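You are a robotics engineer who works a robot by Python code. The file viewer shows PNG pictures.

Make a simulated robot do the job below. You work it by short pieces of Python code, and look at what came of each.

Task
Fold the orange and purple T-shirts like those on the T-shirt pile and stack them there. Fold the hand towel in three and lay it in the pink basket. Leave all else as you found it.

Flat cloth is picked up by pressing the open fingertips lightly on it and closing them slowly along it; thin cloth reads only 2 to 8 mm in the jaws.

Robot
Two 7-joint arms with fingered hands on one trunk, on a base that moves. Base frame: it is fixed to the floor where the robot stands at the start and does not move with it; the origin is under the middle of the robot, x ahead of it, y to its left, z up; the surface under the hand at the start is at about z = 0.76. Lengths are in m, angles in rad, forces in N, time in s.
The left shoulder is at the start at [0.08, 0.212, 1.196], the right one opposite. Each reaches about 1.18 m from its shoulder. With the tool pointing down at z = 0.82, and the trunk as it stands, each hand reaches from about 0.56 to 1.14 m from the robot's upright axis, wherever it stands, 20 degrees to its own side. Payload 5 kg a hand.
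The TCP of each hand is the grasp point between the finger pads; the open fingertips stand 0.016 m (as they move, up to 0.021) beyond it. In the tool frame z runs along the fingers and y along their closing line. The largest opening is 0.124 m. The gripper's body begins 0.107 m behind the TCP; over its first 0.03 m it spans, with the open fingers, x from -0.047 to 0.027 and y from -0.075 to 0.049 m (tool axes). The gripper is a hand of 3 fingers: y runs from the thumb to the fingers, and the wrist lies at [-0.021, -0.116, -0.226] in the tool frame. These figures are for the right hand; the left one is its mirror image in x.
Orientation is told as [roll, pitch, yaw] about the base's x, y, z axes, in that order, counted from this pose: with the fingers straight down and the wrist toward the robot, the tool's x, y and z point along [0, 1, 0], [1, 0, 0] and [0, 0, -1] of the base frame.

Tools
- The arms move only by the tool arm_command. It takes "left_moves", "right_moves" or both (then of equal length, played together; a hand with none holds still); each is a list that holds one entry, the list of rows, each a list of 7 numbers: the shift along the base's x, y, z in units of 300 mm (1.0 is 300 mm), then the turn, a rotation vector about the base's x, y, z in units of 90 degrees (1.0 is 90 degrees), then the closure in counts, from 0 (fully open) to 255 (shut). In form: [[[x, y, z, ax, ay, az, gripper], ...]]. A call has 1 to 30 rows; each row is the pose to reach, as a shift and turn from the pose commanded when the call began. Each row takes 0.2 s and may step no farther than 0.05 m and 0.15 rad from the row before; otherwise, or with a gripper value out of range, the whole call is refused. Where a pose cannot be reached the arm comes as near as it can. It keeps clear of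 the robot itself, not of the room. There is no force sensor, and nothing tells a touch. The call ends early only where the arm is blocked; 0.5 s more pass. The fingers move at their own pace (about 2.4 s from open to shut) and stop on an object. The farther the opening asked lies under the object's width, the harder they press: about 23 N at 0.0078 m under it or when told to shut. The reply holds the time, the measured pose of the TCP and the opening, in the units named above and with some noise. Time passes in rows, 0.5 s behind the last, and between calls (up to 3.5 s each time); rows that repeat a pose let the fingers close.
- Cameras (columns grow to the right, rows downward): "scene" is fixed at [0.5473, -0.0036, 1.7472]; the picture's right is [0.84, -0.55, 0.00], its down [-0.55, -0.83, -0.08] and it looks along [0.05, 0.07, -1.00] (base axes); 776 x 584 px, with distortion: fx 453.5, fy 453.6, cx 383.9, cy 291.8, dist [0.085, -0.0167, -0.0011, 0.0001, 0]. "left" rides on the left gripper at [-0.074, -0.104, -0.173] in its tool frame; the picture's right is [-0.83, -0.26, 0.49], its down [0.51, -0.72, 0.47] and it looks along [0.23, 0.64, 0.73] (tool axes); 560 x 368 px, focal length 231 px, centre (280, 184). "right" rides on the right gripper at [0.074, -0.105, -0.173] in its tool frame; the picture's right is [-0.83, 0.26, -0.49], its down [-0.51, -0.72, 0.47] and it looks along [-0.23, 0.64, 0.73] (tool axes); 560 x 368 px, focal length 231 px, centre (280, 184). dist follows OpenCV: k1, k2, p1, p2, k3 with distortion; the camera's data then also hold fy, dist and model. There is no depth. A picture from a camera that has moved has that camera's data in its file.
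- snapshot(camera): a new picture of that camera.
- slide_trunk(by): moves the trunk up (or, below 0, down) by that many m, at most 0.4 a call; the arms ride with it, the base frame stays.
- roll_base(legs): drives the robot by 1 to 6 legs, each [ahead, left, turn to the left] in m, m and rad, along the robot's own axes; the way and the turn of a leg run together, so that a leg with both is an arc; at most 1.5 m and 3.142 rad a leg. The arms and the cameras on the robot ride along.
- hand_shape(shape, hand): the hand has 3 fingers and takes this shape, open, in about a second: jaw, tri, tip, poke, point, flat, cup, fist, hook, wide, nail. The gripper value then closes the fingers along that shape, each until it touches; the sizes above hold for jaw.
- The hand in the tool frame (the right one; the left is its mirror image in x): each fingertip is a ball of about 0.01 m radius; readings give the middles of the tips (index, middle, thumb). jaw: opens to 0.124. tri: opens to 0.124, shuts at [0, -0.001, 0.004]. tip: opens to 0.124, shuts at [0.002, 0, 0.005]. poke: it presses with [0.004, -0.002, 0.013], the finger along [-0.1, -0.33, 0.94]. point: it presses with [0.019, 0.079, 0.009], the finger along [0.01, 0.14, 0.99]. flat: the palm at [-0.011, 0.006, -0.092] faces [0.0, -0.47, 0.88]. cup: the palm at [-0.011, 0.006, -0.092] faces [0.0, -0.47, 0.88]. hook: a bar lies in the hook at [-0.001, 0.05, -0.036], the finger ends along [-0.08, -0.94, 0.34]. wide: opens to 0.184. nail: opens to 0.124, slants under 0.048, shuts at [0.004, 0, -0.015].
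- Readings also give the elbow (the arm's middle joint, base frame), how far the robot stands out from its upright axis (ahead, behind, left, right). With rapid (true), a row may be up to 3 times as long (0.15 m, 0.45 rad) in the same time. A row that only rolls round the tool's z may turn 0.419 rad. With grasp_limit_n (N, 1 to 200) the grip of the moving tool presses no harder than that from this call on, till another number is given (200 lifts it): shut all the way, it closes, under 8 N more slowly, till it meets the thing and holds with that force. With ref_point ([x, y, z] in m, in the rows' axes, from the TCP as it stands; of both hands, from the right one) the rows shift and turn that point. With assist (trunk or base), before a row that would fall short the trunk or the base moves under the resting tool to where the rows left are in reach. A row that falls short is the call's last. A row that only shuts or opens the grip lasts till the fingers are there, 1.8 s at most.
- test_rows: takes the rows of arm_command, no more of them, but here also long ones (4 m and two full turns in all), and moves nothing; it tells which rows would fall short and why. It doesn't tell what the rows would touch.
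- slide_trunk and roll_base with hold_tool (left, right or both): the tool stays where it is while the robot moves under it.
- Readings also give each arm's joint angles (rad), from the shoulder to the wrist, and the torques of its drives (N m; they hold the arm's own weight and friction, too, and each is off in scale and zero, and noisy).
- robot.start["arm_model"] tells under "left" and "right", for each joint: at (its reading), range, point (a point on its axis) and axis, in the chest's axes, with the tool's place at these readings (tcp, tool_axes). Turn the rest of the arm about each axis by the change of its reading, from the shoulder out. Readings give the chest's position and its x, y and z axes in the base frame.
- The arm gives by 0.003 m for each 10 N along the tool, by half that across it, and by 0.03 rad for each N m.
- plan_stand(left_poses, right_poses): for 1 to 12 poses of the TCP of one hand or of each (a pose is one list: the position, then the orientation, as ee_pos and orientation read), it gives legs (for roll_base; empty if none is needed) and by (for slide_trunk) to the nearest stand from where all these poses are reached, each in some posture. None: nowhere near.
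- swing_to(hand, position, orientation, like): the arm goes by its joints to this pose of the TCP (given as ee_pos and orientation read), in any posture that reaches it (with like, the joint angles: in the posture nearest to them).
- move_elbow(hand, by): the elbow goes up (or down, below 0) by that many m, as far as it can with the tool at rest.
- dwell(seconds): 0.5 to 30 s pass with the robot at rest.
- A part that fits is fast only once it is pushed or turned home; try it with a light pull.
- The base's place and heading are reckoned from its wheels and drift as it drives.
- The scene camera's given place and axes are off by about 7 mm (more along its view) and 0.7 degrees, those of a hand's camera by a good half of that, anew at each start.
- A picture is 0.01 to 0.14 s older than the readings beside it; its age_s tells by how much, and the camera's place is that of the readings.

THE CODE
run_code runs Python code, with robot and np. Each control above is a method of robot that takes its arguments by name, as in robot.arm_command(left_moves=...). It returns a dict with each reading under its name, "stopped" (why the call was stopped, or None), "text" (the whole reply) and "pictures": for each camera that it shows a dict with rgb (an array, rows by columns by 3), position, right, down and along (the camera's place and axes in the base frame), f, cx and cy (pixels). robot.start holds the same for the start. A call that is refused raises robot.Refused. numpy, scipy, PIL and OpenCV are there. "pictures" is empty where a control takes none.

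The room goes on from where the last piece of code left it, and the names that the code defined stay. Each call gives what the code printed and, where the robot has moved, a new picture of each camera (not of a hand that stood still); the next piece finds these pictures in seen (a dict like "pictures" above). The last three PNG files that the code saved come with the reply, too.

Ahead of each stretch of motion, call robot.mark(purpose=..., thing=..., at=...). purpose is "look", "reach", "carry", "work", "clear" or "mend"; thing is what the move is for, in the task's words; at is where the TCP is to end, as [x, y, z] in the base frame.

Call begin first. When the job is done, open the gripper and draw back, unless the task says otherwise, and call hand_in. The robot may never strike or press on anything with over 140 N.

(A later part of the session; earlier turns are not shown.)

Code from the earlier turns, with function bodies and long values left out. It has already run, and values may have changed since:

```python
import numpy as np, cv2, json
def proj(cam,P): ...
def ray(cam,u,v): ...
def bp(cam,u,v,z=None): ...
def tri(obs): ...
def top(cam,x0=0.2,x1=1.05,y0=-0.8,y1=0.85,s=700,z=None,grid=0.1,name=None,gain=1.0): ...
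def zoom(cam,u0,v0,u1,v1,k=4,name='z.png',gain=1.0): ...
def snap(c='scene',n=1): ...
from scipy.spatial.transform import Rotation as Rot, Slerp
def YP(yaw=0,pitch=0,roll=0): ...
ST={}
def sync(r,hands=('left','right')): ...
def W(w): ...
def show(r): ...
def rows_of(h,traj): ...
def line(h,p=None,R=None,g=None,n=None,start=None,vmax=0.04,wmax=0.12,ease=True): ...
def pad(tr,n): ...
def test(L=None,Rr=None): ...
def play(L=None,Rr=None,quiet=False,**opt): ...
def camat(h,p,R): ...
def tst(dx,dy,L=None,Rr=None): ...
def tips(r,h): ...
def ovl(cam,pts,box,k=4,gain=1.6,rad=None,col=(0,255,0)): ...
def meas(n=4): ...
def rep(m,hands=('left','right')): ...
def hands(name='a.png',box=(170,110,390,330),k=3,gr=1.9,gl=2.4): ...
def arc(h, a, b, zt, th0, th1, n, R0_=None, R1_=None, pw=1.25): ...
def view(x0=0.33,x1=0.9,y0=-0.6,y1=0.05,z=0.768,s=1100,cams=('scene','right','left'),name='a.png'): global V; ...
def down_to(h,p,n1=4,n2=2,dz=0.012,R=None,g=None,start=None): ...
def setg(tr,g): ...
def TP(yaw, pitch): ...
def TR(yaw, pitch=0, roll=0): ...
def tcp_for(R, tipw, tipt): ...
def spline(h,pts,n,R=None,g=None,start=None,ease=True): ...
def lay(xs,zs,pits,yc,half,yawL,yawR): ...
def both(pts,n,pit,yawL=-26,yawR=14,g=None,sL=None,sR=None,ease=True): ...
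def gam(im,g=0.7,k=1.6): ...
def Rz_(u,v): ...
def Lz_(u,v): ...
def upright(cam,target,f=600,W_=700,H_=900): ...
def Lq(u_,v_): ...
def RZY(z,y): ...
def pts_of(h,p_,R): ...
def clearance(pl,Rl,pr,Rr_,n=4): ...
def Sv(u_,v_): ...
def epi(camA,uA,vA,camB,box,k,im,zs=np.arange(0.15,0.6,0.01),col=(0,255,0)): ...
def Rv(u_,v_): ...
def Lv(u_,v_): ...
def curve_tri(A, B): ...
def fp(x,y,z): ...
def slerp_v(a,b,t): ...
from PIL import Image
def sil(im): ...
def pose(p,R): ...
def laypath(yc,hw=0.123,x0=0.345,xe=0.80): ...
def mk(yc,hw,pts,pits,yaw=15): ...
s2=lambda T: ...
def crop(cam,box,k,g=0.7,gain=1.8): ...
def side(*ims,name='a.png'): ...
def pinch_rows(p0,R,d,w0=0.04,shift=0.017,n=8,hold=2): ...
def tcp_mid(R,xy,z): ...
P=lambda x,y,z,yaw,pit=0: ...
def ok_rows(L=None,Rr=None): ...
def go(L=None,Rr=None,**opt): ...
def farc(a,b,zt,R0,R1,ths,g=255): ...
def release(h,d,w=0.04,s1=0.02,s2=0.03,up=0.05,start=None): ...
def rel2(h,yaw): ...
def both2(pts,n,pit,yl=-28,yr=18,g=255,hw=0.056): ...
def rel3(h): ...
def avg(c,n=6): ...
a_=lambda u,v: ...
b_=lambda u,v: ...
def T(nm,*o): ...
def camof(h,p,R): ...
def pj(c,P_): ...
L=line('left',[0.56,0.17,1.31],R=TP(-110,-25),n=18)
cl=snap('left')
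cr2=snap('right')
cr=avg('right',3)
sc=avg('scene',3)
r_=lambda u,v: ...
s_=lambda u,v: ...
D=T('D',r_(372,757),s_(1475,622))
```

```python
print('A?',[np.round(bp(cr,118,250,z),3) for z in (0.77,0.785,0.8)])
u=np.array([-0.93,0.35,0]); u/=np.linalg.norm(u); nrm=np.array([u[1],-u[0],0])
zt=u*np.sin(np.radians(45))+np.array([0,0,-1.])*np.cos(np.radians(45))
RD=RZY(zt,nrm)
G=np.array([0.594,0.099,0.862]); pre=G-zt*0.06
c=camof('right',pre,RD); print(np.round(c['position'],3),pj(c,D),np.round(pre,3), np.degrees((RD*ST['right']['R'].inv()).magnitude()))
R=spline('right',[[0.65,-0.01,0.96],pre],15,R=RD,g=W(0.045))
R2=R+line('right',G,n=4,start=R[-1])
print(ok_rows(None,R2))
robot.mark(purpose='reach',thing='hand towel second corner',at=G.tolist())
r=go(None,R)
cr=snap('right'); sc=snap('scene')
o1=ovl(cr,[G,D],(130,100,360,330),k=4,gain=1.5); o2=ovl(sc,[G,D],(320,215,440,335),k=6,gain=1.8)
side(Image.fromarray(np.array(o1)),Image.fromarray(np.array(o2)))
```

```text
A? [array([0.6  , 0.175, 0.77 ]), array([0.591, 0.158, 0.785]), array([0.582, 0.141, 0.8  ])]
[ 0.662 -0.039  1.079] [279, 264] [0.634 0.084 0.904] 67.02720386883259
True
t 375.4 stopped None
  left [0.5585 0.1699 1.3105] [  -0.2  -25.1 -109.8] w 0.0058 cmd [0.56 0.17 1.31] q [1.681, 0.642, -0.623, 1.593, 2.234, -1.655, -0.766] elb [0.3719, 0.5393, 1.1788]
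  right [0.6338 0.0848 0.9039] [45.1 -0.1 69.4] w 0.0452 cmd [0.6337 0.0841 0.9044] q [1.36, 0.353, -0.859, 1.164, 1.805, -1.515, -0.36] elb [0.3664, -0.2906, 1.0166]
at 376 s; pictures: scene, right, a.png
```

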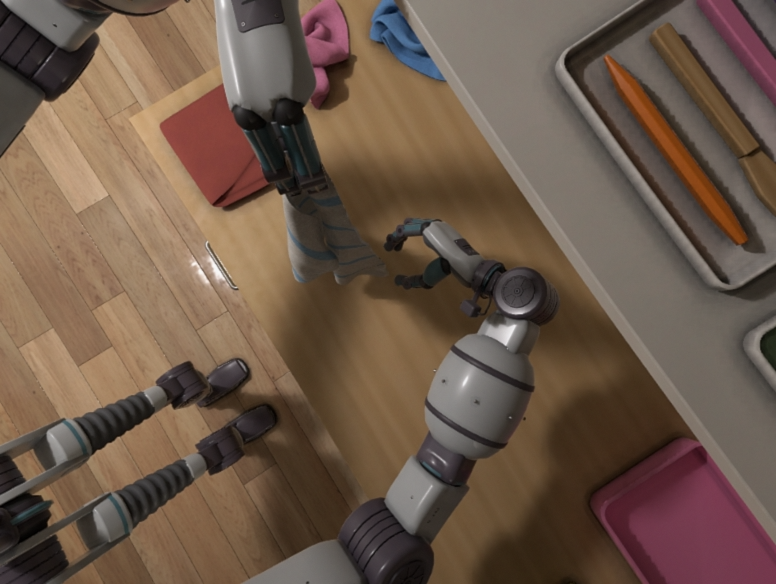

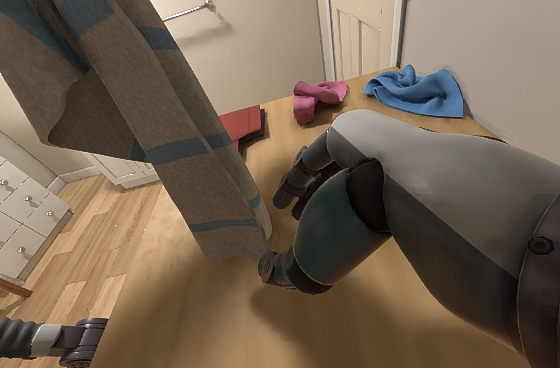

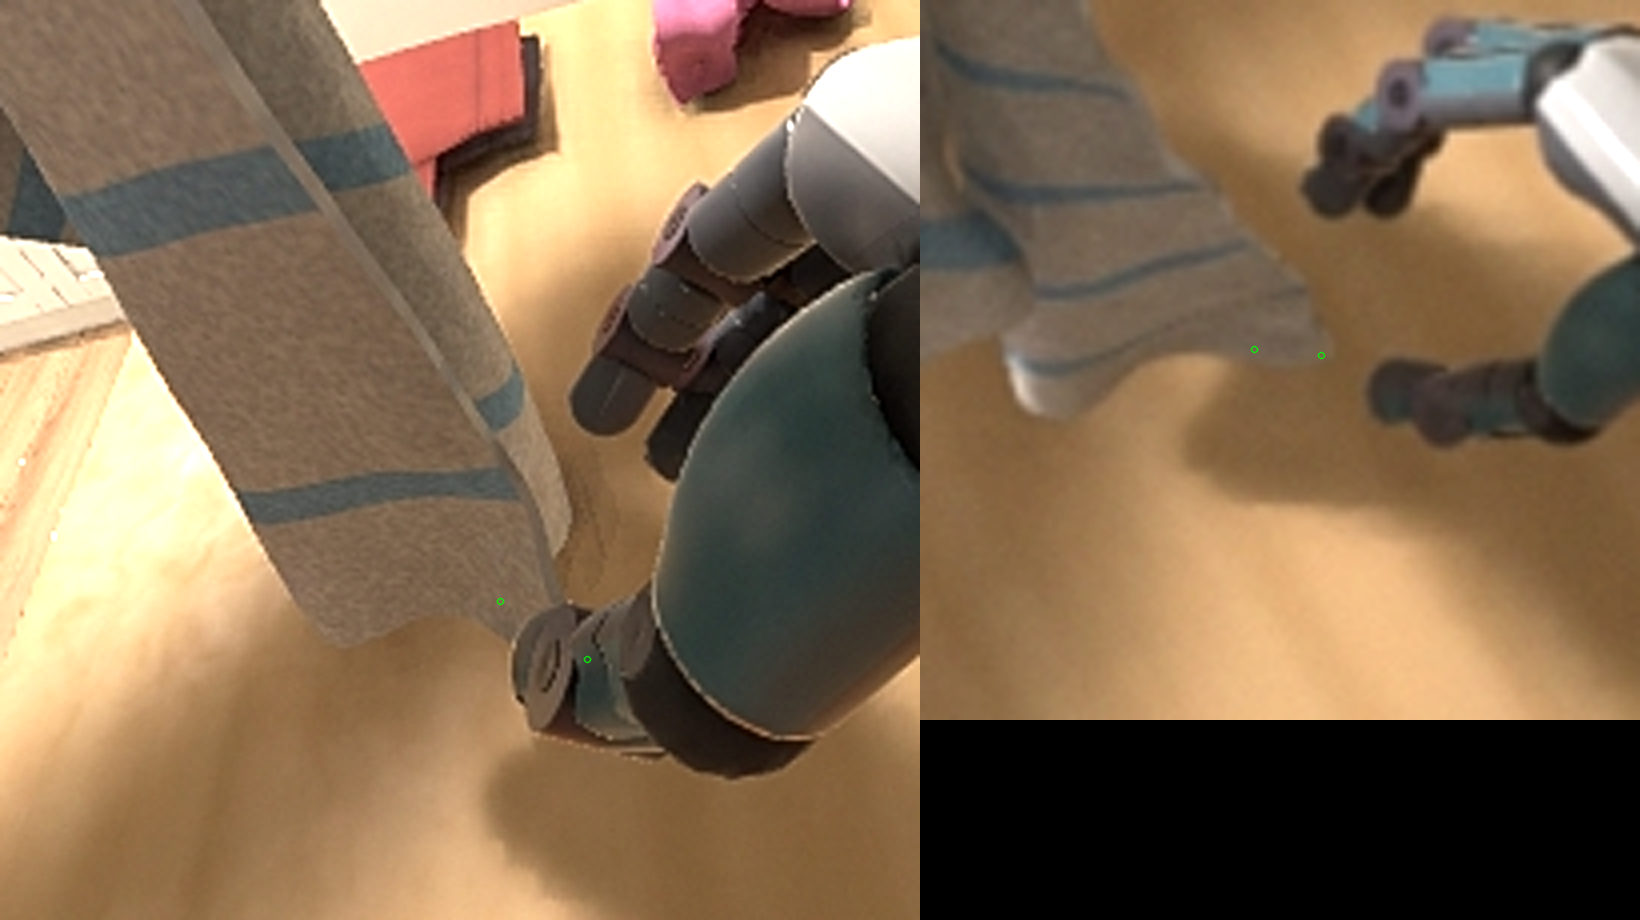

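```python
R=line('right',G,n=4)
R+=[(G,RD,g) for g in np.linspace(W(0.045),255,5)[1:]]+[(G,RD,255)]
r=go(None,R,grasp_limit_n=14)
cr=snap('right'); sc=snap('scene')
side(crop(cr,(130,100,360,330),4,g=0.8,gain=1.5),crop(sc,(320,215,440,335),6,g=0.8,gain=1.8))
```

```text
t 381.5 stopped None
  left [0.5587 0.1702 1.3102] [  -0.2  -25.2 -109.8] w 0.0054 cmd [0.56 0.17 1.31] q [1.681, 0.644, -0.623, 1.593, 2.234, -1.655, -0.768] elb [0.3719, 0.5393, 1.1788]
  right [0.5933 0.0988 0.8594] [45.1 -0.1 69.3] w 0.0 cmd [0.594 0.099 0.862] q [1.274, 0.38, -0.885, 1.265, 1.784, -1.443, -0.346] elb [0.3407, -0.3016, 0.9868]
at 382 s; pictures: scene, right, a.png
```

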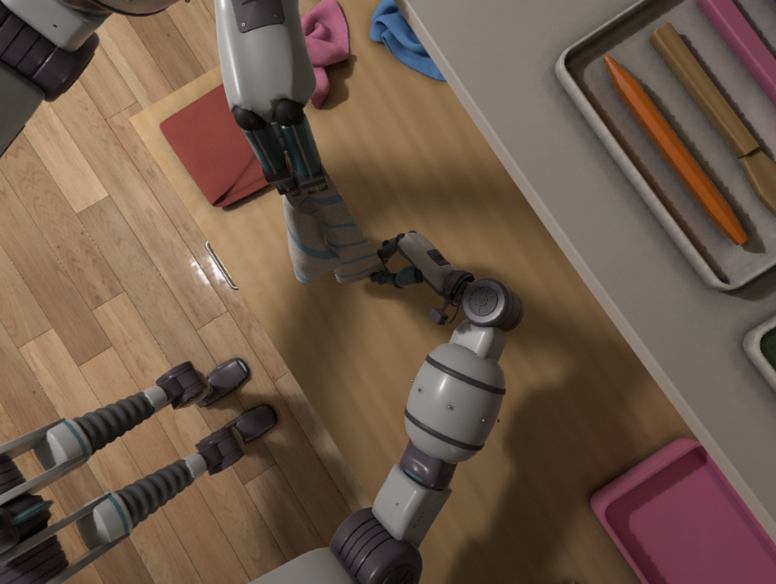

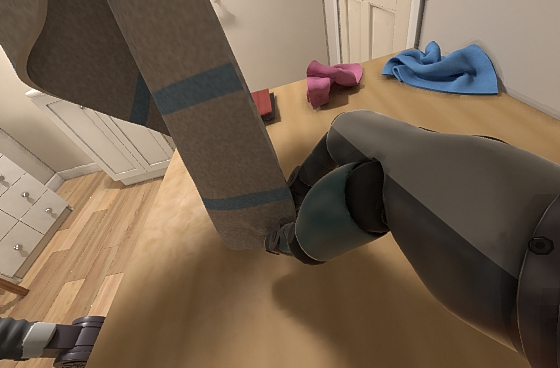

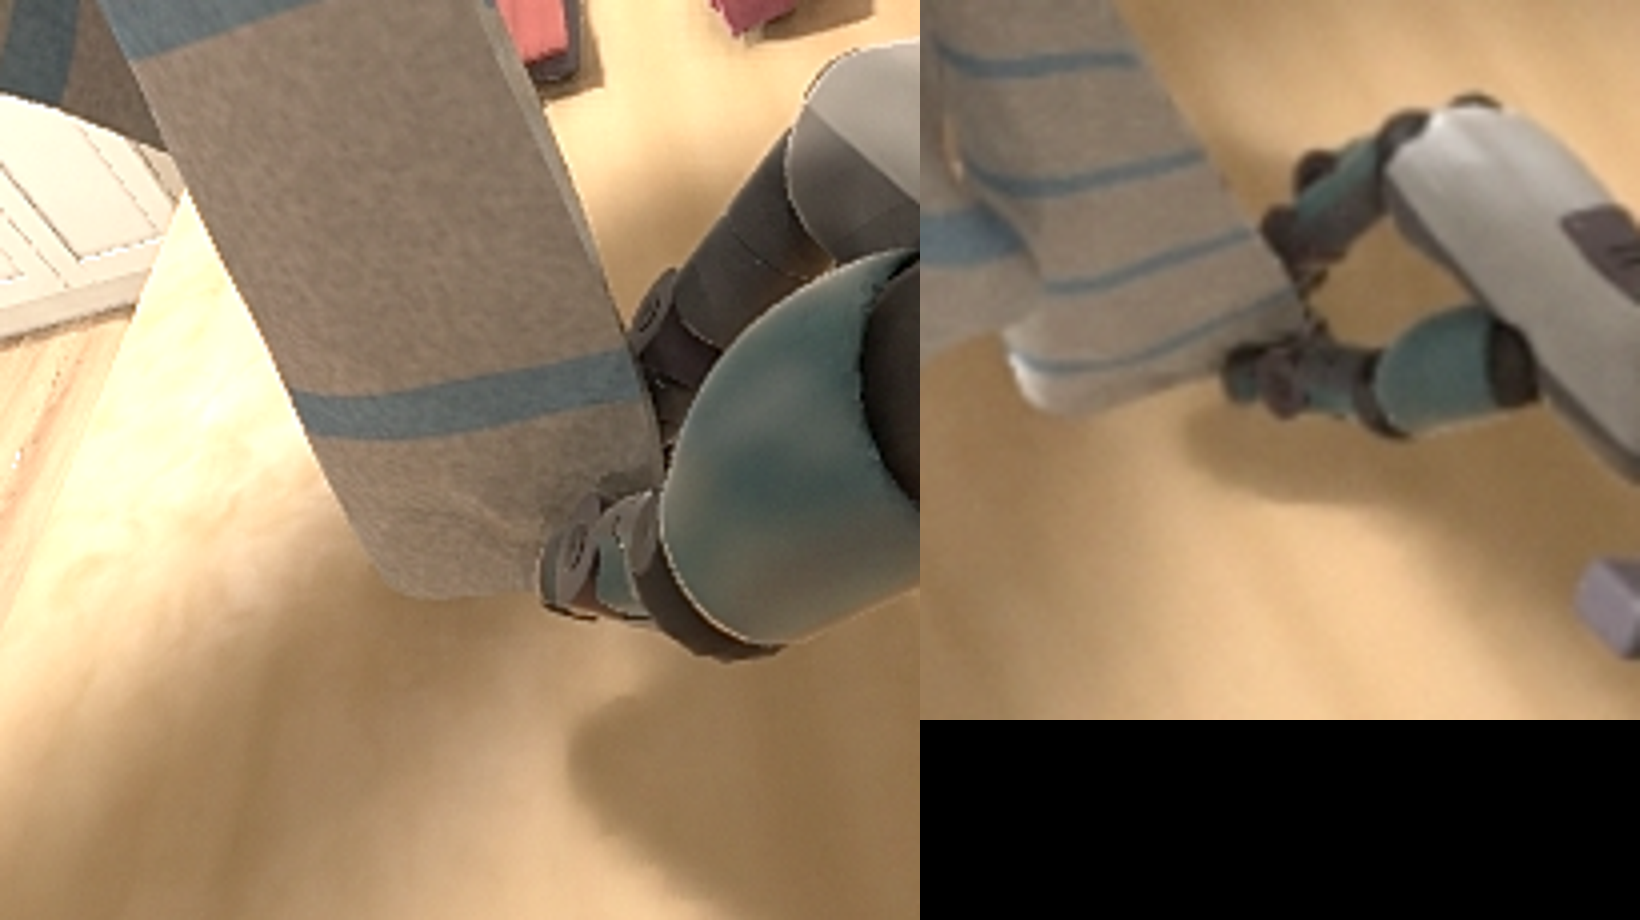

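```python
def RW(yaw,pit,rx):  # rx>0: fingers tip toward +x of the base
    return Rot.from_rotvec([0,-np.radians(rx),0])*TP(yaw,pit)
def topz(h,p,R):
    M=R.as_matrix()@np.array([[0,1,0],[1,0,0],[0,0,-1.]]).T; s=1 if h=='right' else -1
    pts={'wrist':([-0.021*s,-0.116,-0.226],0.065),'cam':([0.074*s,-0.105,-0.173],0.025),'back':([0,0.02,-0.14],0.045),'kn':([0,0.07,-0.06],0.03)}
    return {k:(np.round(np.array(p)+M@np.array(v[0]),2).tolist(),round(float((np.array(p)+M@np.array(v[0]))[2]+v[1]),3)) for k,v in pts.items()}
RRf=RW(90,-20,33); RLn=RW(-95,-25,0)
print(topz('right',[0.868,0.22,1.11],RRf))
L=line('left',[0.42,0.22,1.11],R=RLn,n=20)
R=spline('right',[[0.72,0.15,0.96],[0.868,0.22,1.11]],20,R=RRf)
print(max(max(v[1] for v in topz('right',p,R_).values()) for p,R_,g in R), [round(np.linalg.norm(a[0]-b[0]),3) for a,b in zip(L,R)])
print(ok_rows(L,R))
Lk=[(np.array([0.42,0.1,1.03]),RW(-95,-15,0)),(np.array([0.42,-0.03,0.88]),RW(-92,0,0)),(np.array([0.42,-0.13,0.79]),RW(-90,0,0))]
Rk=[(np.array([0.868,0.1,1.03]),RW(90,-15,30)),(np.array([0.868,-0.03,0.88]),RW(90,-10,25)),(np.array([0.868,-0.13,0.79]),RW(90,-10,20))]
tst(0,0,s2(L[::4])+Lk,s2(R[::4])+Rk)
```

```text
{'wrist': ([0.79, 0.03, 1.27], 1.331), 'cam': ([0.74, 0.06, 1.18], 1.201), 'back': ([0.79, 0.19, 1.23], 1.271), 'kn': ([0.82, 0.27, 1.18], 1.207)}
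1.331 [np.float64(0.444), np.float64(0.431), np.float64(0.417), np.float64(0.402), np.float64(0.387), np.float64(0.373), np.float64(0.361), np.float64(0.352), np.float64(0.346), np.float64(0.343), np.float64(0.344), np.float64(0.349), np.float64(0.357), np.float64(0.368), np.float64(0.381), np.float64(0.395), np.float64(0.41), np.float64(0.424), np.float64(0.437), np.float64(0.448)]
True
    ['every row is in reach']
at 382 s; pictures: scene
```

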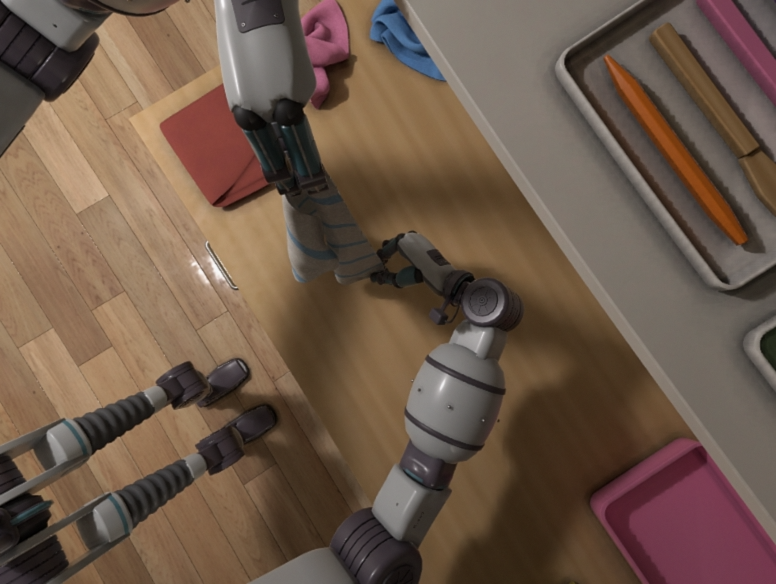

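```python
RRf=RW(90,-32,33)
L=line('left',[0.42,0.22,1.105],R=RLn,n=20)
R=spline('right',[[0.72,0.15,0.96],[0.868,0.22,1.105]],20,R=RRf)
print(max(max(v[1] for v in topz('right',p,R_).values()) for p,R_,g in R))
robot.mark(purpose='work',thing='hand towel',at=[0.868,0.22,1.105])
r=go(L,R)
cl=snap('left'); cr=snap('right'); sc=snap('scene')
side(crop(cl,(0,0,560,368),1,g=0.8,gain=1.9),crop(cr,(0,0,560,368),1,g=0.9,gain=1.4))
```

```text
1.291
t 386.9 stopped None
  left [0.4196 0.2205 1.1054] [  0.  -25.  -95.3] w 0.0057 cmd [0.42  0.22  1.105] q [1.049, 1.087, -0.456, 2.164, 2.15, -1.21, -0.841] elb [0.1507, 0.6903, 1.0952]
  right [0.8681 0.2187 1.1038] [-37.4 -26.4 108.7] w 0.0 cmd [0.868 0.22  1.105] q [1.569, 0.106, -0.663, 0.976, 1.663, -1.077, -1.564] elb [0.4323, -0.1801, 1.099]
at 387 s; pictures: scene, right, left, a.png
```

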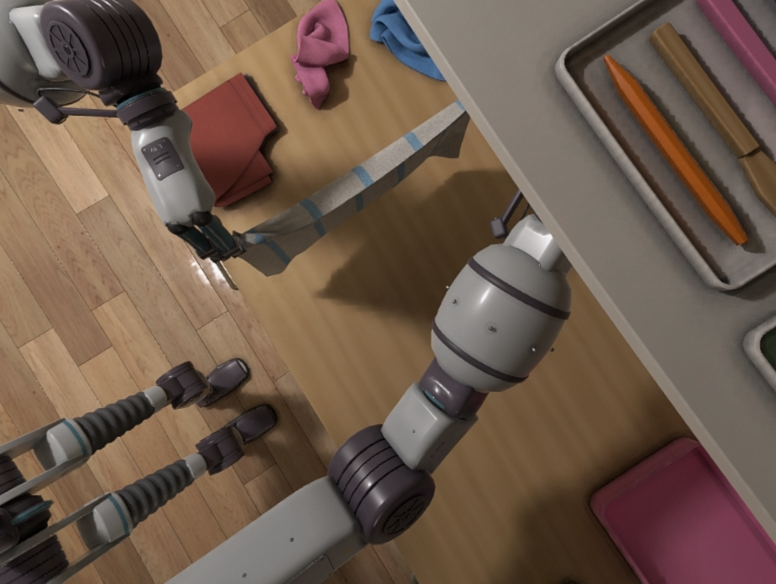

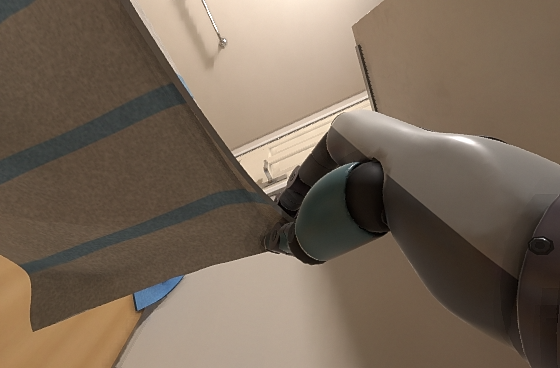

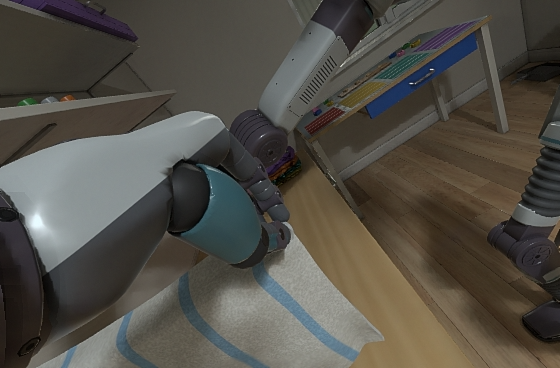

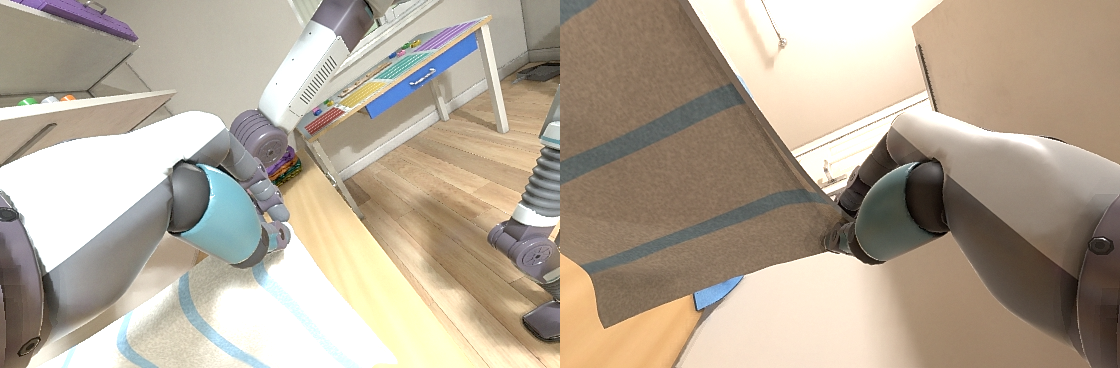

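```python
cl=snap('left'); cr=snap('right'); sc=snap('scene')
side(crop(sc,(210,80,490,300),3,g=0.8,gain=1.5),crop(cr,(0,180,320,368),2,g=0.8,gain=1.5),crop(cl,(220,200,460,368),2,g=0.9,gain=1.5))
```

```text
at 391 s; pictures: a.png
```

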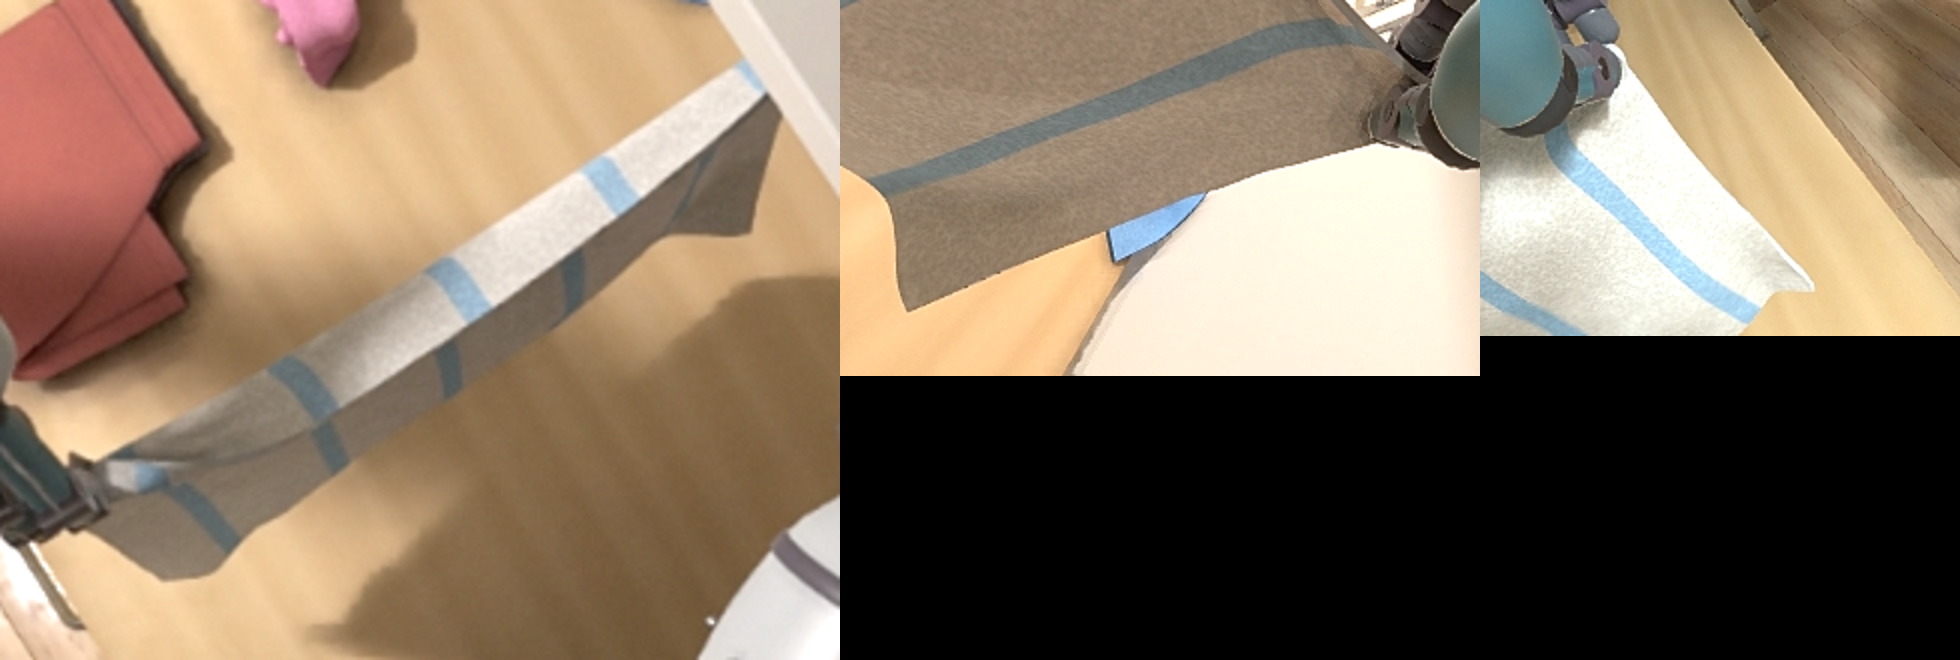

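```python
T('A',(sc,210+751/3,80+234/3),(cr,(908-840)/2,180+311/2))
T('C',(sc,210+163/3,80+579/3),(cl,220+(1814-1480)/2,200+291/2))
T('C stripe',(sc,210+235/3,80+546/3),(cl,220+(1755-1480)/2,200+316/2))
print([np.round(bp(sc,210+u/3,80+v/3,1.095),3) for u,v in [(440,262),(483,312),(590,162),(630,208)]])
```

```text
A [0.866 0.203 0.841] [0.002, 0.002]
C [0.409 0.217 0.858] [0.0026, 0.0026]
C stripe [0.458 0.211 0.848] [0.0047, 0.0047]
[array([0.644, 0.217, 1.095]), array([0.648, 0.185, 1.095]), array([0.733, 0.218, 1.095]), array([0.736, 0.189, 1.095])]
at 391 s; pictures: none, as the robot has not moved
```

```python
robot.mark(purpose='work',thing='hand towel',at=[0.87,-0.11,0.788])
pts=[(0.20,1.05),(0.15,0.995),(0.07,0.925),(-0.01,0.855),(-0.07,0.808),(-0.11,0.789)]
L=spline('left',[[0.418,y,z] for y,z in pts],19,R=RW(-92,0,0))
R=spline('right',[[0.87,y,z] for y,z in pts],19,R=RW(90,0,22))
print(max(max(v[1] for v in topz('right',p,R_).values()) for p,R_,g in R))
r=go(L,R)
view(0.33,0.98,-0.25,0.33,0.768,1000)
```

```text
1.28
t 395.0 stopped None
  left [ 0.4174 -0.1097  0.7899] [ -0.1   0.2 -92.2] w 0.0058 cmd [ 0.418 -0.11   0.789] q [1.119, 0.358, -1.148, 1.909, 1.018, -1.223, -0.349] elb [0.2925, 0.408, 0.9252]
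  right [ 0.8691 -0.111   0.7879] [-22.2  -0.2  89.8] w 0.0 cmd [ 0.87  -0.11   0.789] q [1.403, 0.396, -0.815, 0.857, 1.464, -1.091, -1.609] elb [0.3725, -0.3093, 1.0396]
at 395 s; pictures: scene, right, left, a.png
```

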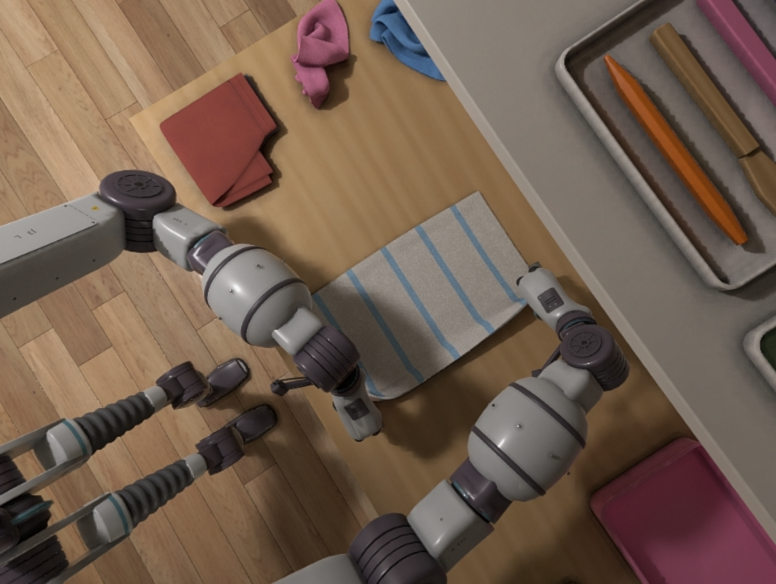

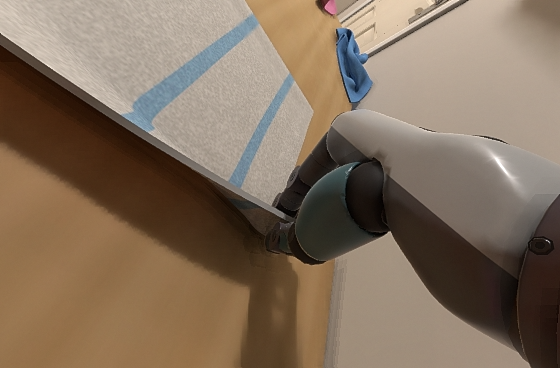

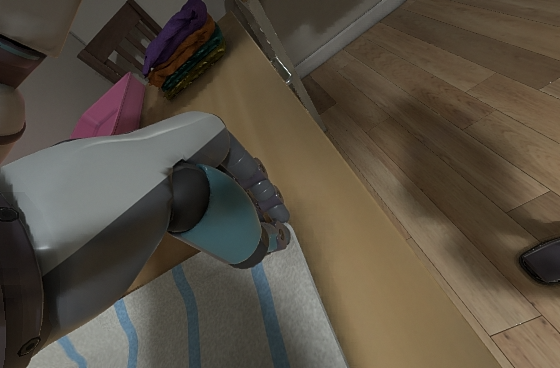

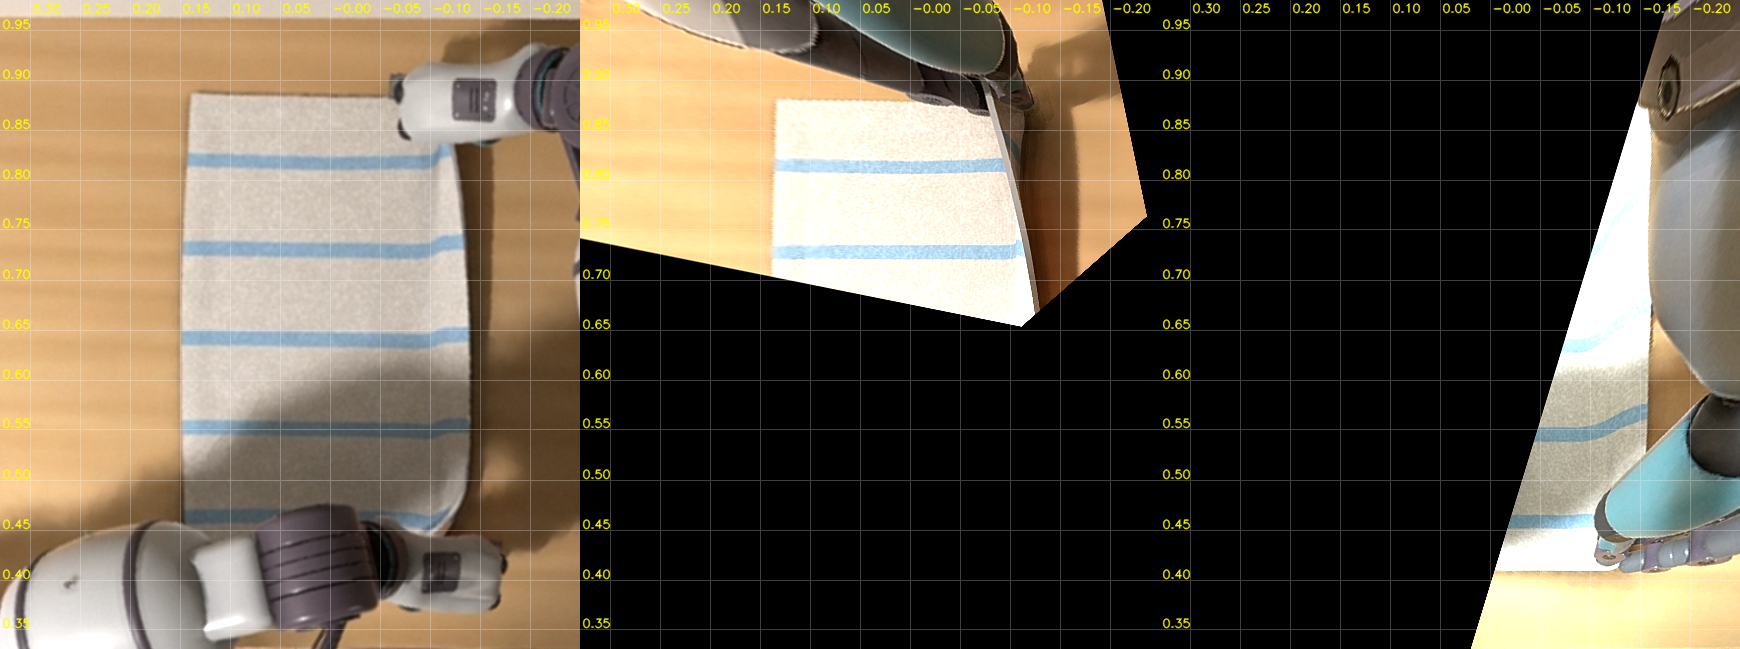

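```python
robot.mark(purpose='clear',thing='hand towel',at=[0.87,-0.165,0.84])
L=release('left',[0,-1],s2=0.035); R=release('right',[0,-1],s2=0.035)
r=go(L,R,quiet=True)
cl=snap('left'); cr=snap('right'); sc=snap('scene')
side(crop(cl,(200,130,420,368),3,g=0.9,gain=1.7),crop(cr,(100,60,380,330),3,g=0.9,gain=1.2))
```

```text
at 398 s; pictures: scene, right, left, a.png
```

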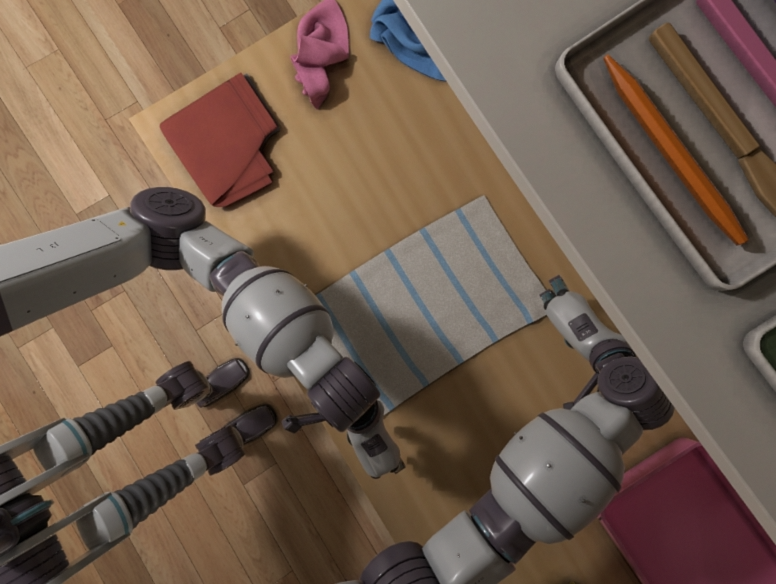

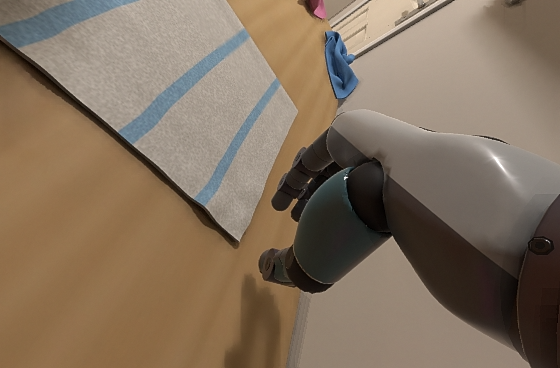

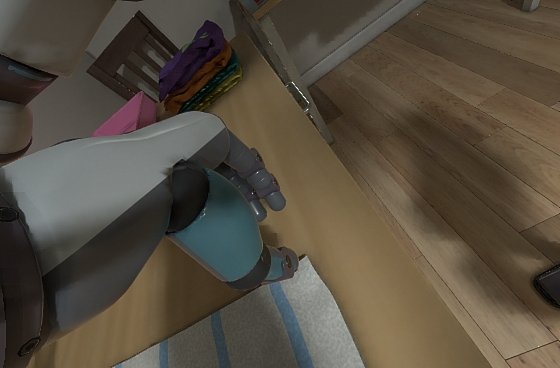

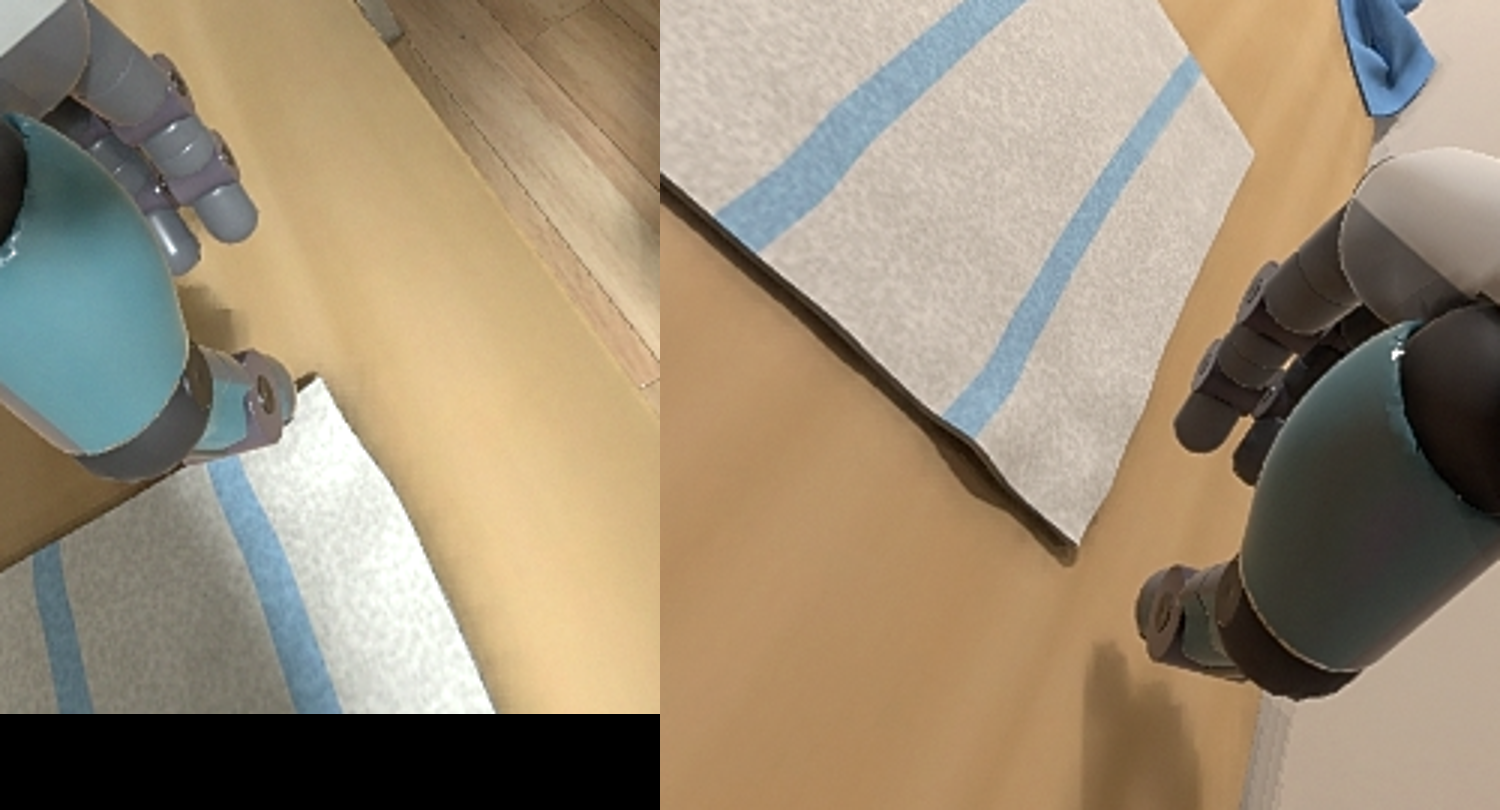

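```python
cl=avg('left',8)
print('far-left',np.round(bp(sc,484.5,195.5,0.767),3),np.round(bp(cr,297.7,111,0.767),3))
print('far-right',np.round(bp(sc,547,315,0.767),3),np.round(bp(cr,238.5,241,0.769),3))
print('near-right',np.round(bp(cl,306,255,0.767),3),np.round(bp(cl,363,365,0.767),3))
print('left edge',np.round(bp(sc,318,293,0.767),3),'right edge',np.round(bp(sc,387,414,0.767),3))
crop(cl,(140,10,260,125),8,g=0.75,gain=2.4).save('a.png')
```

```text
far-left [0.892 0.121 0.767] [0.886 0.12  0.767]
far-right [ 0.856 -0.168  0.767] [ 0.878 -0.169  0.769]
near-right [ 0.422 -0.167  0.767] [ 0.412 -0.061  0.767]
left edge [0.471 0.141 0.767] right edge [ 0.456 -0.155  0.767]
at 398 s; pictures: a.png
```

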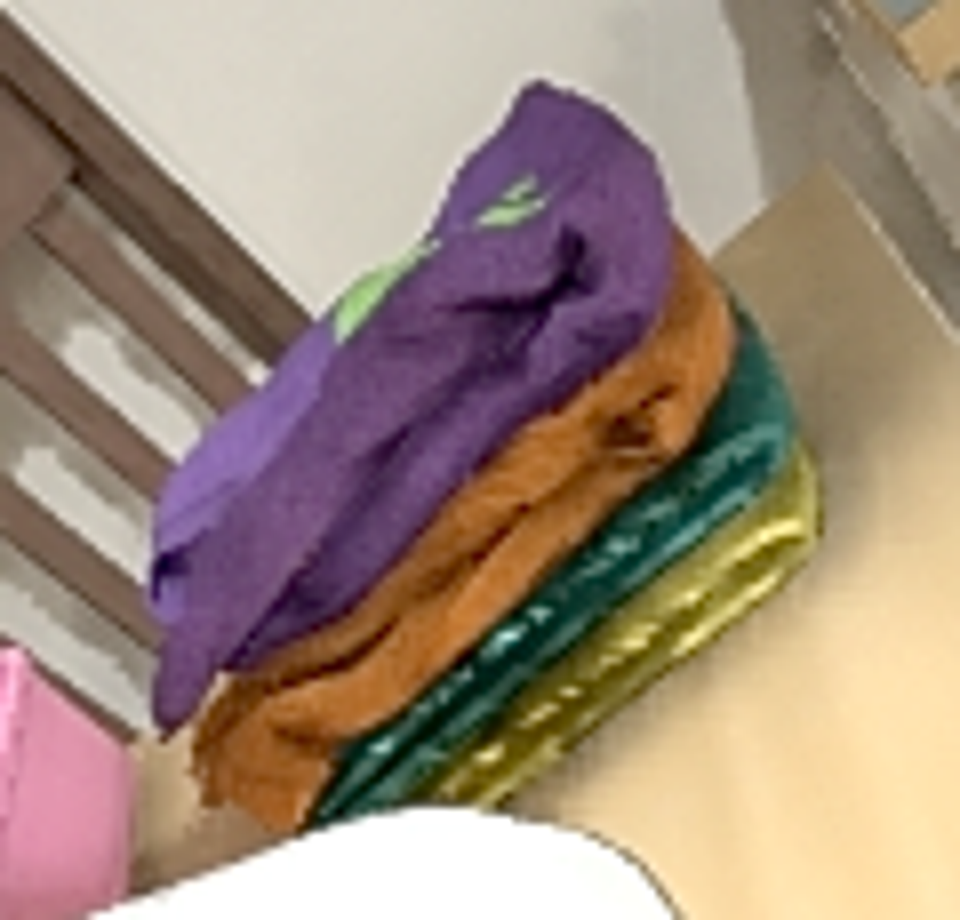

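```python
robot.mark(purpose='reach',thing='hand towel far corners',at=[0.865,-0.024,0.775])
RL=TP(-10,0); RR=TP(6,0)
pL=np.array([0.884,0.096,0.7745]); pR=np.array([0.876,-0.145,0.7745])
L=spline('left',[[0.55,-0.08,0.87],[0.76,0.05,0.865],pL+[-0.004,0,0.035]],21,R=RL,g=W(0.04))
R=spline('right',[[0.872,-0.19,0.855],pR+[0,-0.004,0.035]],21,R=RR,g=W(0.04))
r=go(L,R)
view(0.72,0.98,-0.22,0.18,0.767,1500)
```

```text
t 402.5 stopped None
  left [0.8791 0.0963 0.8076] [ -0.3   0.3 -10.1] w 0.0389 cmd [0.88   0.096  0.8095] q [1.354, 0.209, -0.806, 1.054, 0.489, -1.091, 0.421] elb [0.3804, 0.3439, 1.0093]
  right [ 0.8756 -0.1494  0.8093] [-0.1 -0.2  6. ] w 0.0403 cmd [ 0.876  -0.149   0.8095] q [1.342, 0.456, -0.826, 1.131, 0.656, -1.035, 0.367] elb [0.3471, -0.3387, 1.0228]
at 402 s; pictures: scene, right, left, a.png
```

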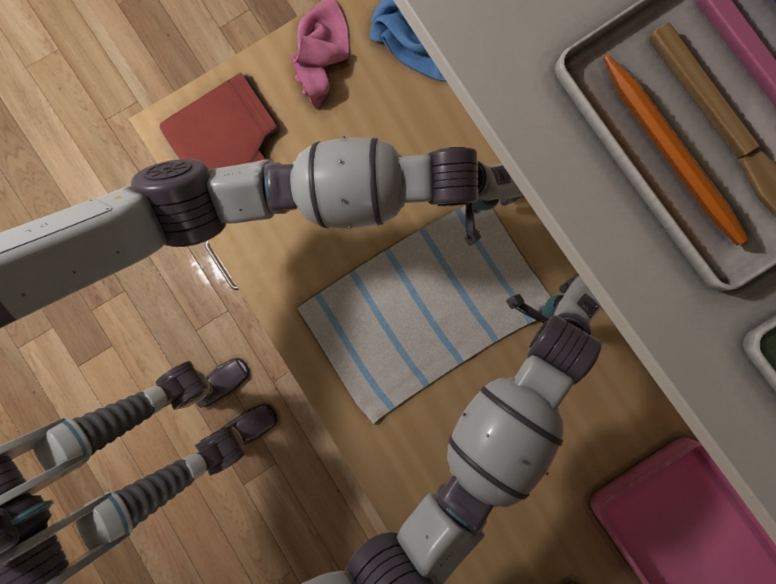

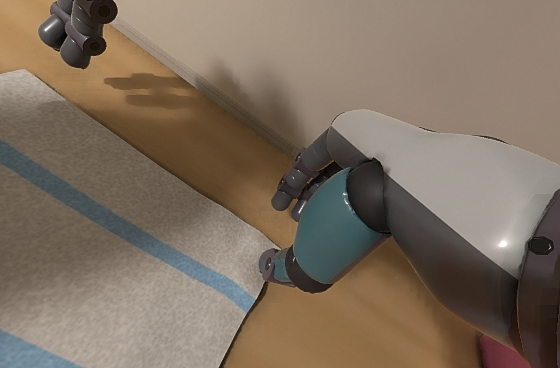

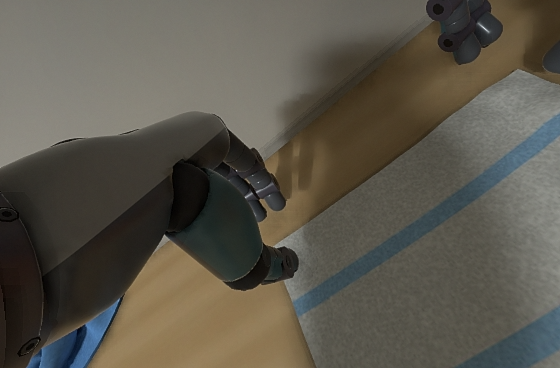

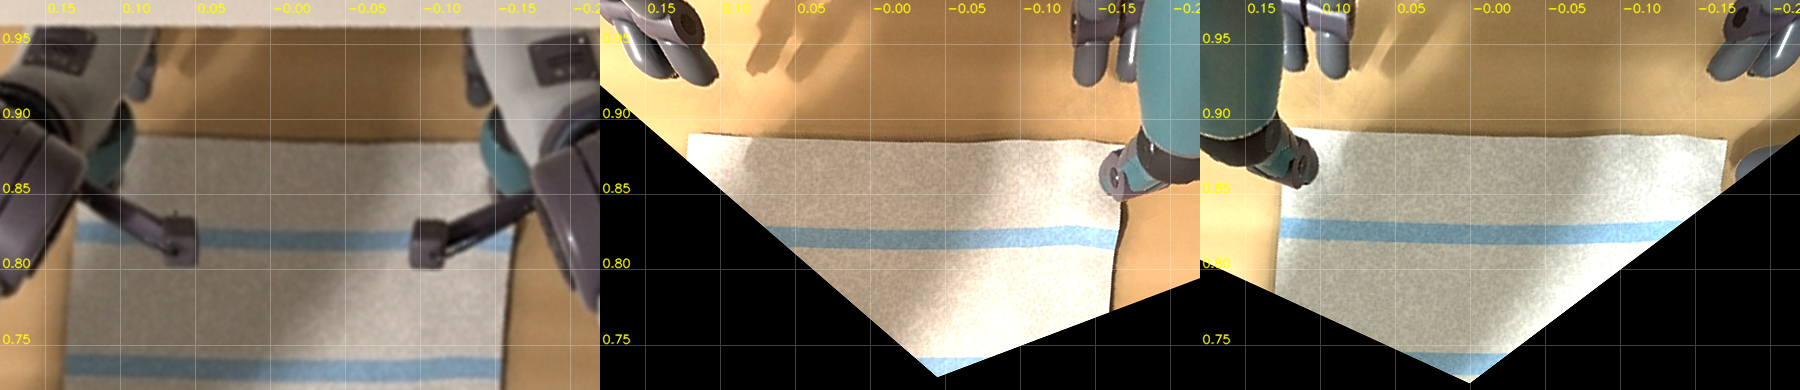

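```python
sc=seen['scene']
NL=bp(sc,298.5,308,0.767); NR=bp(sc,375,423,0.767); print(np.round(NL,3),np.round(NR,3))
pL=np.array([0.884,0.097,0.7745]); pR=np.array([0.877,-0.145,0.7745])
L=down_to('left',pL,n1=2,n2=2,R=RL,g=W(0.04))+pinch_rows(pL,RL,[-1,0.03],hold=2)
R=down_to('right',pR,n1=2,n2=2,R=RR,g=W(0.04))+pinch_rows(pR,RR,[-1,0.03],hold=2)
r=go(L,R)
robot.mark(purpose='work',thing='hand towel first fold',at=[0.605,-0.015,0.79])
aL=ST['left']['p'].copy(); aR=ST['right']['p'].copy()
bL=[0.611,0.108,0.79]; bR=[0.604,-0.136,0.79]
ths=[0.03,0.09,0.16,0.23]
L=farc(aL,bL,0.876,RL,TP(-10,-28),ths); R=farc(aR,bR,0.876,RR,TP(6,-28),ths)
r=go(L,R)
side(crop(snap('left'),(200,20,560,330),2,g=0.9,gain=1.8),crop(snap('right'),(0,20,360,330),2,g=0.9,gain=1.3))
```

```text
[0.419 0.136 0.767] [ 0.425 -0.157  0.767]
t 405.7 stopped None
  left [0.8651 0.0978 0.779 ] [ -0.1   0.1 -10.1] w 0.0002 cmd [0.867  0.0975 0.7745] q [1.319, 0.225, -0.829, 1.07, 0.476, -1.056, 0.443] elb [0.3714, 0.3548, 0.9932]
  right [ 0.8608 -0.1452  0.7783] [-0.1 -0.2  6.1] w 0.0 cmd [ 0.86   -0.1445  0.7745] q [1.295, 0.459, -0.826, 1.15, 0.628, -1.007, 0.387] elb [0.3342, -0.3403, 1.0057]
t 407.4 stopped None
  left [0.8325 0.097  0.8349] [ 0.  -6.5 -9.9] w 0.0002 cmd [0.835  0.0988 0.8347] q [1.246, 0.318, -0.805, 1.372, 0.384, -1.126, 0.552] elb [0.3412, 0.397, 0.975]
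  right [ 0.8288 -0.1445  0.8324] [-0.1 -6.2  6. ] w 0.0 cmd [ 0.828  -0.1434  0.8347] q [1.232, 0.565, -0.798, 1.422, 0.555, -1.044, 0.513] elb [0.2978, -0.3841, 1.0012]
at 408 s; pictures: scene, right, left, a.png
```

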